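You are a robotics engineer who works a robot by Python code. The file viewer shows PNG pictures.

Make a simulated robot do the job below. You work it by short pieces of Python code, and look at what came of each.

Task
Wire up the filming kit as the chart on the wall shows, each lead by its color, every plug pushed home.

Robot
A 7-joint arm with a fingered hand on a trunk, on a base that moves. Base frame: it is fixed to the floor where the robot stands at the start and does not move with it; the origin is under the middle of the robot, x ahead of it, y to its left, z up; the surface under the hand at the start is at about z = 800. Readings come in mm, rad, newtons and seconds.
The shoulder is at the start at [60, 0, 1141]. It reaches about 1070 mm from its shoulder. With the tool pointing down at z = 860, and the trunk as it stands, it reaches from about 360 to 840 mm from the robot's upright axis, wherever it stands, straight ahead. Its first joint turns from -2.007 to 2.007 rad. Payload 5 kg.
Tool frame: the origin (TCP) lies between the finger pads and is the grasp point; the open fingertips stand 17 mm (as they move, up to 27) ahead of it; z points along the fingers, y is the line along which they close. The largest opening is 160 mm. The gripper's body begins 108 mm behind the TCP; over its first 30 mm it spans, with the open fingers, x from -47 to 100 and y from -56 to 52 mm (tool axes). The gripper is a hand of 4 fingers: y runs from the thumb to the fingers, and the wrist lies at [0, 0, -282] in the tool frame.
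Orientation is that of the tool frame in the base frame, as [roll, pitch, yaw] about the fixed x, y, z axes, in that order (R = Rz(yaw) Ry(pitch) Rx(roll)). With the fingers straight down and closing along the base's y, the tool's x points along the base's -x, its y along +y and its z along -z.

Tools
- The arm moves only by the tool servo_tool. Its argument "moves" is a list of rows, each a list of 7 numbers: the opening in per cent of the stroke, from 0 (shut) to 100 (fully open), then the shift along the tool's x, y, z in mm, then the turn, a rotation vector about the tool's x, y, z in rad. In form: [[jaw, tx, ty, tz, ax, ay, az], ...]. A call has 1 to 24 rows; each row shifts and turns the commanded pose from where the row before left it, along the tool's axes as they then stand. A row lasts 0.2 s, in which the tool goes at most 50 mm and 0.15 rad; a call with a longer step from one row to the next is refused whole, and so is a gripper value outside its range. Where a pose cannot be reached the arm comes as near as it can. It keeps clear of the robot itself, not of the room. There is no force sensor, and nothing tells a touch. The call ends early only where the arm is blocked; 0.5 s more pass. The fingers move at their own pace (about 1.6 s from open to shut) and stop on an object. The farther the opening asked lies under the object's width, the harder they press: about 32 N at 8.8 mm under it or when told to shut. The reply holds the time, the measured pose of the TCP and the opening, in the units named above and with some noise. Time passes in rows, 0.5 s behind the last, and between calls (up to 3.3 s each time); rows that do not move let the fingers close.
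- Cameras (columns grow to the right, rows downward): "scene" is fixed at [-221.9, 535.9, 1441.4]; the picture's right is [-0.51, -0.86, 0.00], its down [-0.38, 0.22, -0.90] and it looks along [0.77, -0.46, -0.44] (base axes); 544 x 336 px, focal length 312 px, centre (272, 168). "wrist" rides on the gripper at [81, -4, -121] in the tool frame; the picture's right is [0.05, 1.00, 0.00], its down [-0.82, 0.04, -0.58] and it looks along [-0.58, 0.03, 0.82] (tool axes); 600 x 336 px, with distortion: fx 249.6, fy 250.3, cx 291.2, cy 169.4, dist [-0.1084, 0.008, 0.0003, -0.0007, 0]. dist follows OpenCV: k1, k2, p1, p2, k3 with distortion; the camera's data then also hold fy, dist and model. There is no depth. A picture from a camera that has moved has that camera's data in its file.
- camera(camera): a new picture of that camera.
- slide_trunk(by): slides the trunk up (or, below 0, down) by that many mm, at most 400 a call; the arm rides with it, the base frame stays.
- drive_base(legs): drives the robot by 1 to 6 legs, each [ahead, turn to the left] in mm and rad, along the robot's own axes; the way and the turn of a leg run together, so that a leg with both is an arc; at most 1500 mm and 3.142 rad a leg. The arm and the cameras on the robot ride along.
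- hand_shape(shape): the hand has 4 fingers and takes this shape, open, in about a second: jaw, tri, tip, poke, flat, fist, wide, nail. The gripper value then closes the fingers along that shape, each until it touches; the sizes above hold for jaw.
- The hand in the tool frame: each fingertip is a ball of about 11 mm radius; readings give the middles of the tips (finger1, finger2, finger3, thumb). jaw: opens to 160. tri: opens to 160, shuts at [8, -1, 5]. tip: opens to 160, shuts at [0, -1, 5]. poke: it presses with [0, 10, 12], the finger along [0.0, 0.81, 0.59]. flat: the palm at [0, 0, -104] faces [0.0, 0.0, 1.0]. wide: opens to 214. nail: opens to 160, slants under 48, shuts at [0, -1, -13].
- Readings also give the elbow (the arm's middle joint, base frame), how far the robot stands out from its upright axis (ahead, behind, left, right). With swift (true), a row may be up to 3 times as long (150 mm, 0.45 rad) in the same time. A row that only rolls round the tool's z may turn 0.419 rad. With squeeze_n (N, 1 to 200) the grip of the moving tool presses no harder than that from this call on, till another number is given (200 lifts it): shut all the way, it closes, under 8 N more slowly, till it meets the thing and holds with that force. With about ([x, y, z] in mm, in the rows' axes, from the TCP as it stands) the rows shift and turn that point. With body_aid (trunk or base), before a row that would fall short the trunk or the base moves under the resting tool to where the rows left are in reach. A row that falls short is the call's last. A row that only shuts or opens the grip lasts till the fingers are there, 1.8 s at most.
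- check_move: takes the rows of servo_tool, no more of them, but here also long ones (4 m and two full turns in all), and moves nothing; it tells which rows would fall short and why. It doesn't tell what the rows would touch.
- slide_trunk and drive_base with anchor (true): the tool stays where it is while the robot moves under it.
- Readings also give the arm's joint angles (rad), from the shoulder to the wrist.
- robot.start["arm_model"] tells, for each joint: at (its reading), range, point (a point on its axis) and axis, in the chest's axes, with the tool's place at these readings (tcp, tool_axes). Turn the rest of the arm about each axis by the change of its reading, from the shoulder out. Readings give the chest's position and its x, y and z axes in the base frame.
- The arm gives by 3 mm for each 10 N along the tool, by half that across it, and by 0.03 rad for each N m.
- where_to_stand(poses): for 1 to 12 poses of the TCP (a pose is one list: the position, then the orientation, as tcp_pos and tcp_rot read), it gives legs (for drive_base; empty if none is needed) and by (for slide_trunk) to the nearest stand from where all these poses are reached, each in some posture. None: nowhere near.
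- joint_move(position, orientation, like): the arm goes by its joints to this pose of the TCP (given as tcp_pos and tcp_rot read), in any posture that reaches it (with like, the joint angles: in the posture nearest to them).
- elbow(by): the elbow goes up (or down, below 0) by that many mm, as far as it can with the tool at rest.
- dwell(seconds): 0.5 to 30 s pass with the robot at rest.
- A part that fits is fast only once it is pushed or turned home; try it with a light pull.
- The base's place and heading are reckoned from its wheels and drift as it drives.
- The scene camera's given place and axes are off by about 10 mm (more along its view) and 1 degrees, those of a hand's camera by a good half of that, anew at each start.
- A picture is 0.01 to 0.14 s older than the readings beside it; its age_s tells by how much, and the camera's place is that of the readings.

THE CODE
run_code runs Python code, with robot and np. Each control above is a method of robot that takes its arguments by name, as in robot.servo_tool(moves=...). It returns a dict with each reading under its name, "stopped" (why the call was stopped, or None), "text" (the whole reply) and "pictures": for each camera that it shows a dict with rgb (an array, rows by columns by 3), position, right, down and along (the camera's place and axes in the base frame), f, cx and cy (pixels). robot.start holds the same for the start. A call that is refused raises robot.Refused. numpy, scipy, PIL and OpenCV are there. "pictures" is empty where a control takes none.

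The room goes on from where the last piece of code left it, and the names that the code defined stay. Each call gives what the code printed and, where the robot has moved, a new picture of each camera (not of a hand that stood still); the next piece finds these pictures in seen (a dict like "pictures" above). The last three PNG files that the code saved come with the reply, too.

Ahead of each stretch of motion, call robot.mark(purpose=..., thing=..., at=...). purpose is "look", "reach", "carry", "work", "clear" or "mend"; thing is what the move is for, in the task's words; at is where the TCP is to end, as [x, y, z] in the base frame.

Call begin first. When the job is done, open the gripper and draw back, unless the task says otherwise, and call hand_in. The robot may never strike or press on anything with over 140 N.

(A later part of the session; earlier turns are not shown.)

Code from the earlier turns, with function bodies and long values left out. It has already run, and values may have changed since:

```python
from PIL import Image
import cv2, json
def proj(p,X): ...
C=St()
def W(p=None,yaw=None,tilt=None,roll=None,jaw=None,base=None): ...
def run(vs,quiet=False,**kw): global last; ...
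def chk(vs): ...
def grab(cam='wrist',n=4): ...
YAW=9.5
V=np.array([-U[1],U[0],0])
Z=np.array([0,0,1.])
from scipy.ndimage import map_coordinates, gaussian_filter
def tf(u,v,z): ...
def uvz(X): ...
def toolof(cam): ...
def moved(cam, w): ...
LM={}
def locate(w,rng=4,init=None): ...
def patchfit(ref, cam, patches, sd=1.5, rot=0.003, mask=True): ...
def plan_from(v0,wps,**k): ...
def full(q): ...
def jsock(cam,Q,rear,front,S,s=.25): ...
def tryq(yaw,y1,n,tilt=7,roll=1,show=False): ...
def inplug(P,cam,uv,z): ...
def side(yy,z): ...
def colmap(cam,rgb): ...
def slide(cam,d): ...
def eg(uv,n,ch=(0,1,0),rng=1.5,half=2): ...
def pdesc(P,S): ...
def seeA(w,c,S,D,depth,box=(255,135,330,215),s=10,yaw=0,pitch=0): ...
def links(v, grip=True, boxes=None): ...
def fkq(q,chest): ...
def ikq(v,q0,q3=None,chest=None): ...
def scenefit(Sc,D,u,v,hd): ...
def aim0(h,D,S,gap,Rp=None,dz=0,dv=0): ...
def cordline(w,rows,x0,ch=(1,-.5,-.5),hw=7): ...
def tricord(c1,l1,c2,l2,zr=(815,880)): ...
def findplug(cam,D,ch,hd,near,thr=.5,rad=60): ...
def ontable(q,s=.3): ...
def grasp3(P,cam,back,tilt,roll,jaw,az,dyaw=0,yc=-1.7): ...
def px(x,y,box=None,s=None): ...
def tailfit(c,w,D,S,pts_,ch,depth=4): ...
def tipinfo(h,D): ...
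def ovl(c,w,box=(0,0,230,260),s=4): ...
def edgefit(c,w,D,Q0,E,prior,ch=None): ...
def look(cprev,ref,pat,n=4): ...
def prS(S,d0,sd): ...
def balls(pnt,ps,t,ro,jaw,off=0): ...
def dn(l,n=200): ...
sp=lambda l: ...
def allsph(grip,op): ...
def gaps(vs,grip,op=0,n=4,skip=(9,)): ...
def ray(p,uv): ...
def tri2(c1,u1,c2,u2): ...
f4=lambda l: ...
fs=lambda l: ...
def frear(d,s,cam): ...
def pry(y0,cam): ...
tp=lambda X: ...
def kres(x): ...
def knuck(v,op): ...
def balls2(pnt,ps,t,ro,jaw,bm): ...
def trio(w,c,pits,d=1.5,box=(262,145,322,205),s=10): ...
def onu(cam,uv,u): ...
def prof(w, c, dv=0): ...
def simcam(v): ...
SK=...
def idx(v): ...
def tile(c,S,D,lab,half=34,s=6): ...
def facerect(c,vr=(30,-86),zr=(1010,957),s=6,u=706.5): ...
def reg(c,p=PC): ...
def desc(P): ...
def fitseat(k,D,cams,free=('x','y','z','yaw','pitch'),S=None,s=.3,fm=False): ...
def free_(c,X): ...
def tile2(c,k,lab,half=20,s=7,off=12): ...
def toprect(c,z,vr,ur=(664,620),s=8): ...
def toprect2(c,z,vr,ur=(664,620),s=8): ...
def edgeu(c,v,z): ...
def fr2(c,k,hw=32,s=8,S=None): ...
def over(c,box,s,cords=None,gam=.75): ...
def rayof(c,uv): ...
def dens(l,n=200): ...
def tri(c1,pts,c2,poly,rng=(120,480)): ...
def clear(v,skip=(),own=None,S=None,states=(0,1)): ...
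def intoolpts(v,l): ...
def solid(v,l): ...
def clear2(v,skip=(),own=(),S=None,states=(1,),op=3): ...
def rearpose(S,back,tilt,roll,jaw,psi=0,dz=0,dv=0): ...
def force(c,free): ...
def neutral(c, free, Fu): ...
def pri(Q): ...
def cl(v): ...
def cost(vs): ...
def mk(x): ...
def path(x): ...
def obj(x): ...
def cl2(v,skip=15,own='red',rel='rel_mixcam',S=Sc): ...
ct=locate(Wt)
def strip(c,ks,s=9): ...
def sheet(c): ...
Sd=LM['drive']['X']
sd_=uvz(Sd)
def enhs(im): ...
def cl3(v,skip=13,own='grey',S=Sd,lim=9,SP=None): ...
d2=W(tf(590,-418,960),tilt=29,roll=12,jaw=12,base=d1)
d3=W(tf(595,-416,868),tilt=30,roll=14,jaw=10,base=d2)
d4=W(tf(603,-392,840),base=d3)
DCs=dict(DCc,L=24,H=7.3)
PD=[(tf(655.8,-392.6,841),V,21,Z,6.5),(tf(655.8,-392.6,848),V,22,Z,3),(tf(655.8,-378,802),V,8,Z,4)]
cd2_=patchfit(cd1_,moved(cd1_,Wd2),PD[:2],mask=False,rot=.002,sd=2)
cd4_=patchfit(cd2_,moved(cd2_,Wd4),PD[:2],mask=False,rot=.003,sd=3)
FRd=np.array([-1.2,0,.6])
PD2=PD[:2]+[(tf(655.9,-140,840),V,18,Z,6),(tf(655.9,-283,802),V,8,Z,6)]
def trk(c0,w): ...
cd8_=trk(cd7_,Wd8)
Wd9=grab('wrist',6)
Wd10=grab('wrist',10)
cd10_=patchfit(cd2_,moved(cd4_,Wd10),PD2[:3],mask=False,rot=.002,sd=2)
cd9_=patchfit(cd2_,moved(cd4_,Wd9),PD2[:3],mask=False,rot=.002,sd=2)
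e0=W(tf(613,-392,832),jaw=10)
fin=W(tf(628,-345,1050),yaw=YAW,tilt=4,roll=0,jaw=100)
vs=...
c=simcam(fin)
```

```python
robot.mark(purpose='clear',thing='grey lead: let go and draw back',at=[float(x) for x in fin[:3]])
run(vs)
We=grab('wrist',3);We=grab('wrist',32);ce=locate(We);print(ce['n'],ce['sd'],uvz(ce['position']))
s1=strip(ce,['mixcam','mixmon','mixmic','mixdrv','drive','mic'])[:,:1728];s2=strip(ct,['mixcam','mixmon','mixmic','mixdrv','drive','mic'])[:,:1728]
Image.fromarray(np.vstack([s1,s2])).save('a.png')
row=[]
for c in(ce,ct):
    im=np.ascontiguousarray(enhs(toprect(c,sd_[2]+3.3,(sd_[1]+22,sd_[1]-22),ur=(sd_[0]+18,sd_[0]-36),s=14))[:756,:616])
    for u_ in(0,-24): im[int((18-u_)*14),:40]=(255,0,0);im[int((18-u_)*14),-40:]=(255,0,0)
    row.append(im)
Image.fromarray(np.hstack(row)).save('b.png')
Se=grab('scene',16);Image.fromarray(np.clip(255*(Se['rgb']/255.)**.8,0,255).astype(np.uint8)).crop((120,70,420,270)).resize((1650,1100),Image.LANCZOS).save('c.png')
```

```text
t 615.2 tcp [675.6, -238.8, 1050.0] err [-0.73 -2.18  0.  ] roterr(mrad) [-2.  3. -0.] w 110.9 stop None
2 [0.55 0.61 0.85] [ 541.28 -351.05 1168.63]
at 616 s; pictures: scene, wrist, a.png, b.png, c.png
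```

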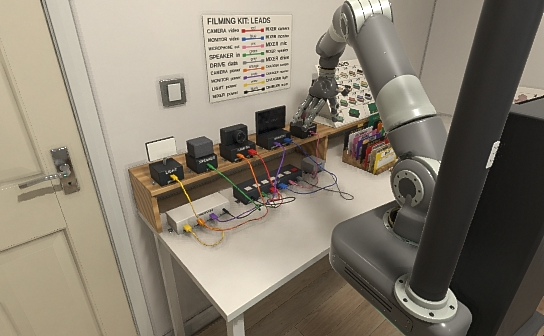

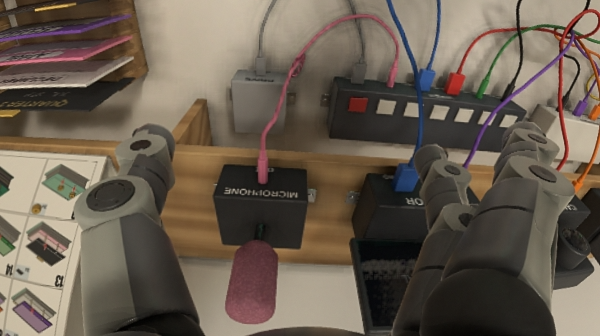

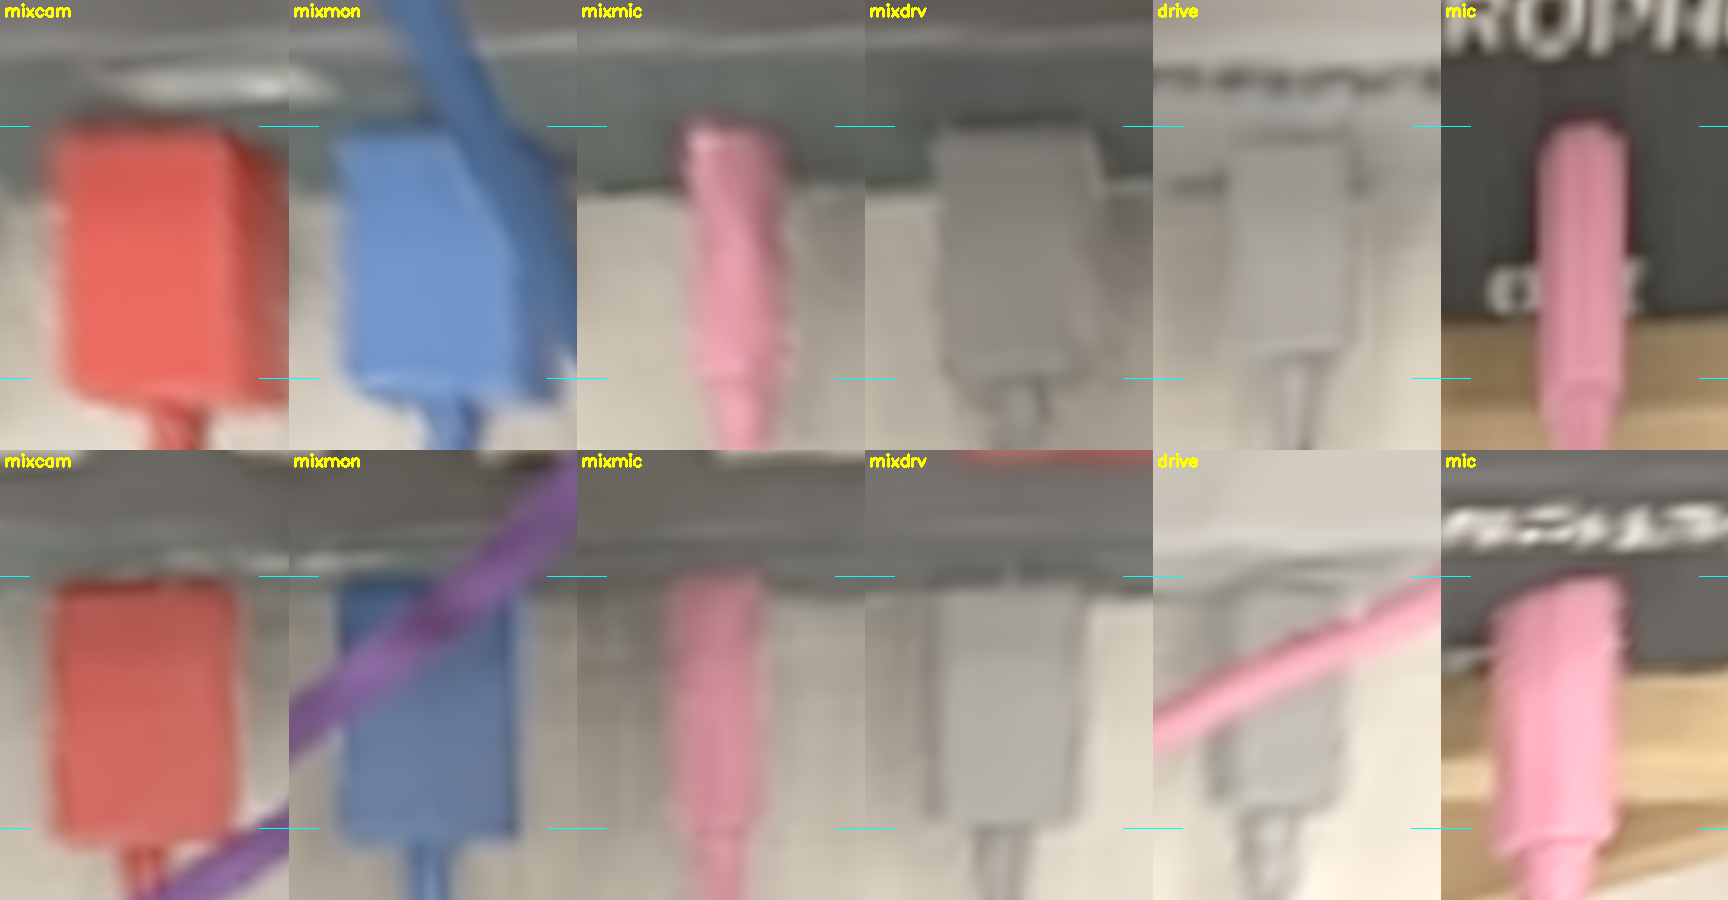

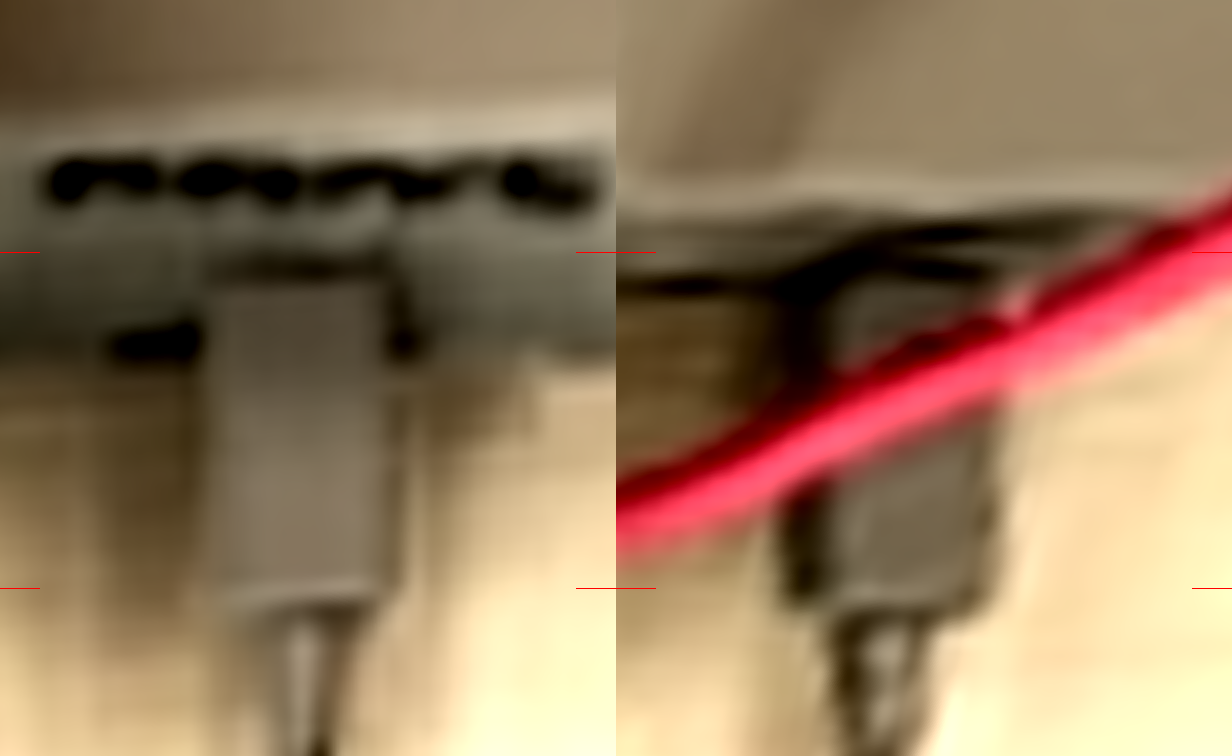

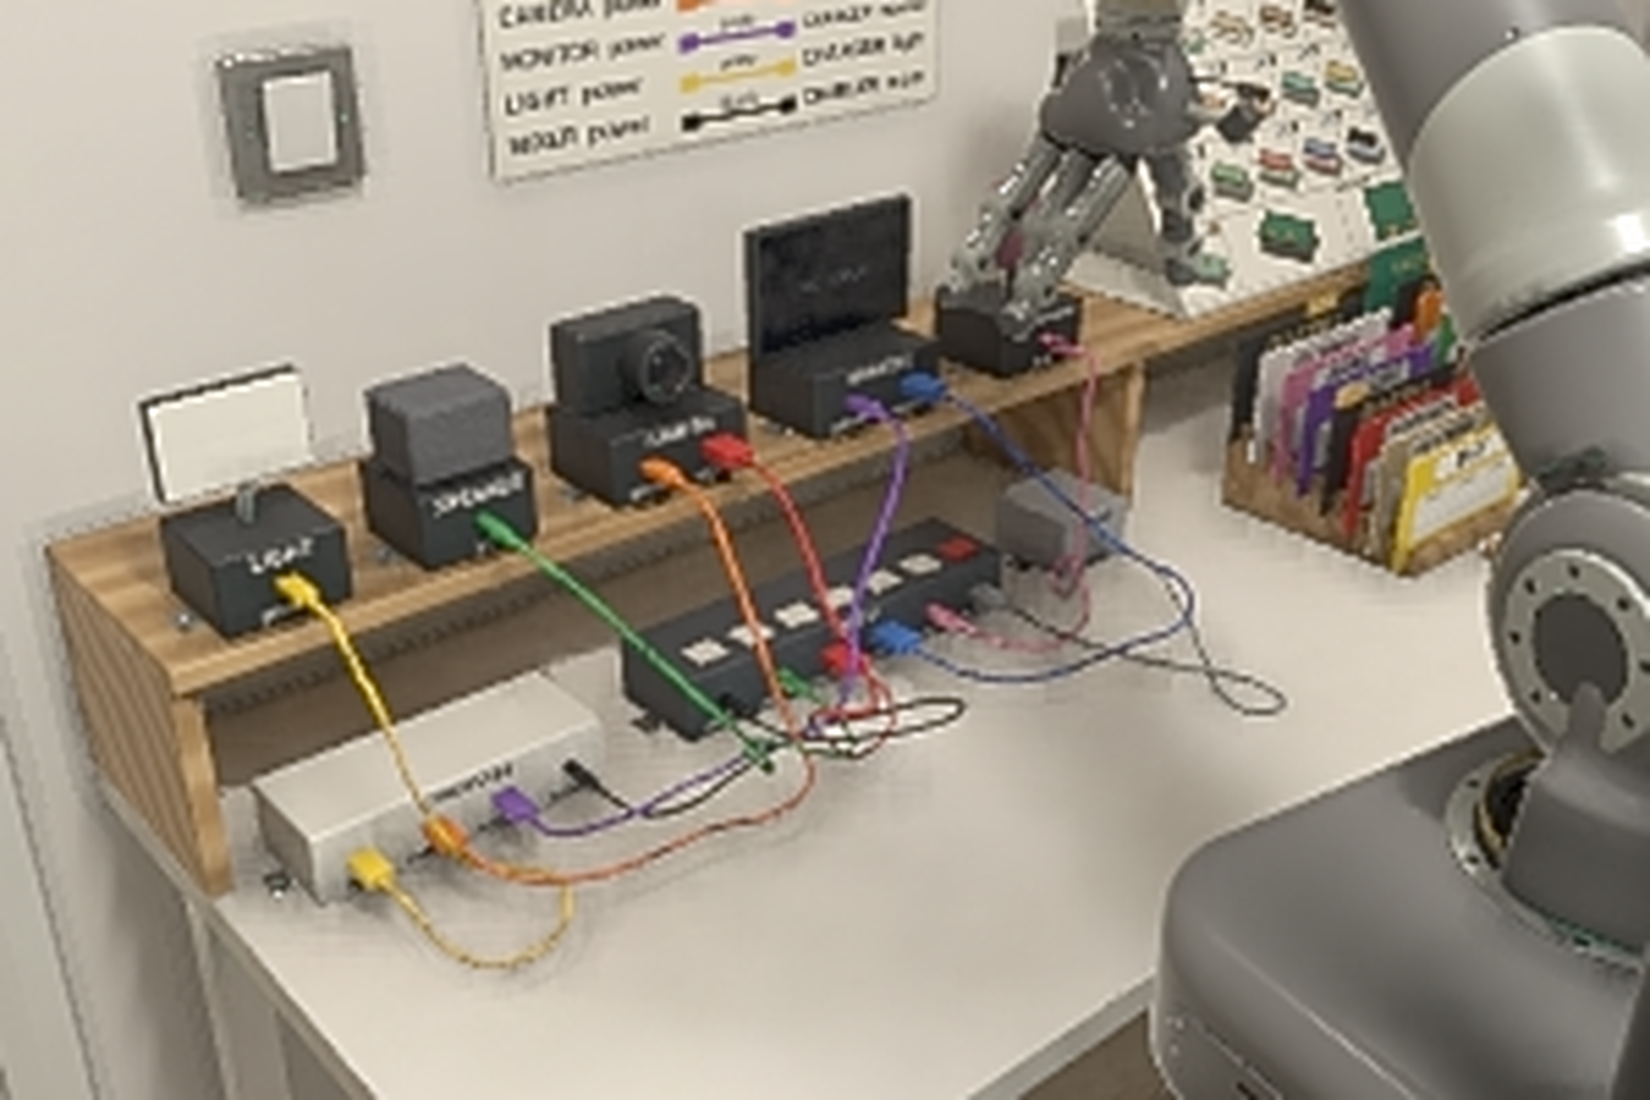

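```python
for k,v in list(globals().items()):
    if isinstance(v,dict) and np.isscalar(v.get('L',None)) and 'W' in v and 11<v['W']<14 and 'x' in v and 'rms' in v: print(k,np.round(uvz(np.array([v['x'],v['y'],v['z']]))),{a:round(float(v[a]),1) for a in('L','W','H','l','rms')})
def prof_u(c,k,H_,dvs=(-3,-1.5,0,1.5,3),u0=6,u1=-32):
    s_=uvz(LM[k]['X']);g=np.arange(u0,u1,-.25);o=[]
    for dv in dvs:
        m=proj(c,np.array([tf(s_[0]+x,s_[1]+dv,s_[2]+H_/2-.4) for x in g])).astype(np.float32);o.append(cv2.remap((c['rgb']@[.3,.59,.11]).astype(np.float32),m[:,:1],m[:,1:],cv2.INTER_CUBIC)[:,0])
    return g,np.mean(o,0)
for c,k in((ce,'drive'),(ct,'drive'),(ce,'mixdrv'),(ct,'campow'),(ct,'monpow')):
    g,s=prof_u(c,k,7.5);print(k,dict(zip(g[8:48:2].tolist(),np.round(s[8:48:2]).astype(int).tolist())))
    g,s=prof_u(c,k,7.5,dvs=(-4.5,4.5));print('     rear',dict(zip(g[108:144:2].tolist(),np.round(s[108:144:2]).astype(int).tolist())))
```

```text
YC [ 567. -192.  805.] {'L': 23.8, 'W': 11.1, 'H': 4.3, 'l': 5.2, 'rms': 0.5}
Pd [ 654. -392.  825.] {'L': 24.0, 'W': 12.2, 'H': 7.3, 'l': 6.2, 'rms': 0.5}
PA [ 621. -387.  803.] {'L': 23.3, 'W': 12.2, 'H': 6.7, 'l': 6.2, 'rms': 0.5}
PA2 [613. -49. 804.] {'L': 25.7, 'W': 12.2, 'H': 5.8, 'l': 5.9, 'rms': 0.3}
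PGC [558. -63. 804.] {'L': 23.3, 'W': 12.2, 'H': 6.6, 'l': 6.0, 'rms': 0.5}
Pj [ 384. -114.  805.] {'L': 23.4, 'W': 12.2, 'H': 6.8, 'l': 6.2, 'rms': 0.6}
Pg3 [ 616. -420.  804.] {'L': 23.4, 'W': 12.2, 'H': 6.8, 'l': 6.2, 'rms': 0.6}
Pt [ 641. -385.  804.] {'L': 23.4, 'W': 12.2, 'H': 6.8, 'l': 6.2, 'rms': 0.2}
Ph2 [703.  -2. 983.] {'L': 23.4, 'W': 12.2, 'H': 6.8, 'l': 6.2, 'rms': 0.9}
Pp [538. 213. 804.] {'L': 23.4, 'W': 12.2, 'H': 6.8, 'l': 6.2, 'rms': 0.9}
Pp2 [538. 215. 804.] {'L': 23.4, 'W': 12.2, 'H': 6.8, 'l': 6.2, 'rms': 0.9}
Pp3 [536. 214. 805.] {'L': 23.4, 'W': 12.2, 'H': 6.8, 'l': 6.2, 'rms': 1.3}
Pq4 [ 539.  -36. 1004.] {'L': 23.4, 'W': 12.2, 'H': 6.8, 'l': 6.2, 'rms': 0.7}
Ph3 [701.  -2. 983.] {'L': 23.4, 'W': 12.2, 'H': 6.8, 'l': 6.2, 'rms': 0.9}
Poc [ 384. -115.  804.] {'L': 23.4, 'W': 12.2, 'H': 6.8, 'l': 6.2, 'rms': 0.7}
Pc0 [ 384. -114.  804.] {'L': 23.4, 'W': 12.2, 'H': 6.8, 'l': 6.2, 'rms': 0.9}
Pc1 [ 384. -115.  804.] {'L': 23.4, 'W': 12.2, 'H': 6.8, 'l': 6.2, 'rms': 0.6}
Pc2 [ 384. -115.  804.] {'L': 23.4, 'W': 12.2, 'H': 6.8, 'l': 6.2, 'rms': 0.7}
Ph4 [701.  -2. 982.] {'L': 23.4, 'W': 12.2, 'H': 6.8, 'l': 6.2, 'rms': 0.7}
Ph5 [702.  -2. 982.] {'L': 23.4, 'W': 12.2, 'H': 6.8, 'l': 6.2, 'rms': 0.6}
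drive {4.0: 67, 3.5: 75, 3.0: 82, 2.5: 89, 2.0: 92, 1.5: 91, 1.0: 88, 0.5: 84, 0.0: 77, -0.5: 71, -1.0: 67, -1.5: 67, -2.0: 71, -2.5: 78, -3.0: 83, -3.5: 85, -4.0: 85, -4.5: 85, -5.0: 85, -5.5: 85}
     rear {-21.0: 101, -21.5: 100, -22.0: 100, -22.5: 100, -23.0: 101, -23.5: 103, -24.0: 105, -24.5: 104, -25.0: 101, -25.5: 100, -26.0: 100, -26.5: 102, -27.0: 104, -27.5: 105, -28.0: 108, -28.5: 110, -29.0: 111, -29.5: 112}
drive {4.0: 146, 3.5: 143, 3.0: 134, 2.5: 117, 2.0: 101, 1.5: 88, 1.0: 87, 0.5: 94, 0.0: 97, -0.5: 92, -1.0: 86, -1.5: 87, -2.0: 94, -2.5: 103, -3.0: 108, -3.5: 108, -4.0: 108, -4.5: 107, -5.0: 106, -5.5: 103}
     rear {-21.0: 132, -21.5: 132, -22.0: 132, -22.5: 132, -23.0: 133, -23.5: 135, -24.0: 138, -24.5: 139, -25.0: 138, -25.5: 136, -26.0: 134, -26.5: 137, -27.0: 140, -27.5: 143, -28.0: 147, -28.5: 149, -29.0: 149, -29.5: 147}
mixdrv {4.0: 35, 3.5: 34, 3.0: 34, 2.5: 33, 2.0: 31, 1.5: 28, 1.0: 25, 0.5: 27, 0.0: 31, -0.5: 38, -1.0: 45, -1.5: 51, -2.0: 54, -2.5: 58, -3.0: 60, -3.5: 60, -4.0: 61, -4.5: 61, -5.0: 60, -5.5: 60}
     rear {-21.0: 74, -21.5: 74, -22.0: 74, -22.5: 74, -23.0: 74, -23.5: 74, -24.0: 74, -24.5: 75, -25.0: 76, -25.5: 78, -26.0: 79, -26.5: 79, -27.0: 77, -27.5: 74, -28.0: 71, -28.5: 70, -29.0: 70, -29.5: 70}
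campow {4.0: 51, 3.5: 38, 3.0: 38, 2.5: 38, 2.0: 37, 1.5: 36, 1.0: 34, 0.5: 37, 0.0: 44, -0.5: 59, -1.0: 77, -1.5: 92, -2.0: 103, -2.5: 107, -3.0: 109, -3.5: 109, -4.0: 108, -4.5: 108, -5.0: 108, -5.5: 109}
     rear {-21.0: 125, -21.5: 124, -22.0: 124, -22.5: 125, -23.0: 126, -23.5: 127, -24.0: 131, -24.5: 135, -25.0: 135, -25.5: 133, -26.0: 128, -26.5: 123, -27.0: 120, -27.5: 120, -28.0: 116, -28.5: 110, -29.0: 113, -29.5: 120}
monpow {4.0: 30, 3.5: 25, 3.0: 22, 2.5: 20, 2.0: 20, 1.5: 19, 1.0: 17, 0.5: 16, 0.0: 17, -0.5: 20, -1.0: 24, -1.5: 28, -2.0: 32, -2.5: 34, -3.0: 36, -3.5: 37, -4.0: 38, -4.5: 38, -5.0: 39, -5.5: 39}
     rear {-21.0: 51, -21.5: 51, -22.0: 51, -22.5: 50, -23.0: 50, -23.5: 51, -24.0: 54, -24.5: 56, -25.0: 53, -25.5: 47, -26.0: 43, -26.5: 39, -27.0: 38, -27.5: 36, -28.0: 32, -28.5: 29, -29.0: 30, -29.5: 32}
at 616 s; pictures: none, as the robot has not moved
```

Request:
hand_in()

```text
Handed in.
```

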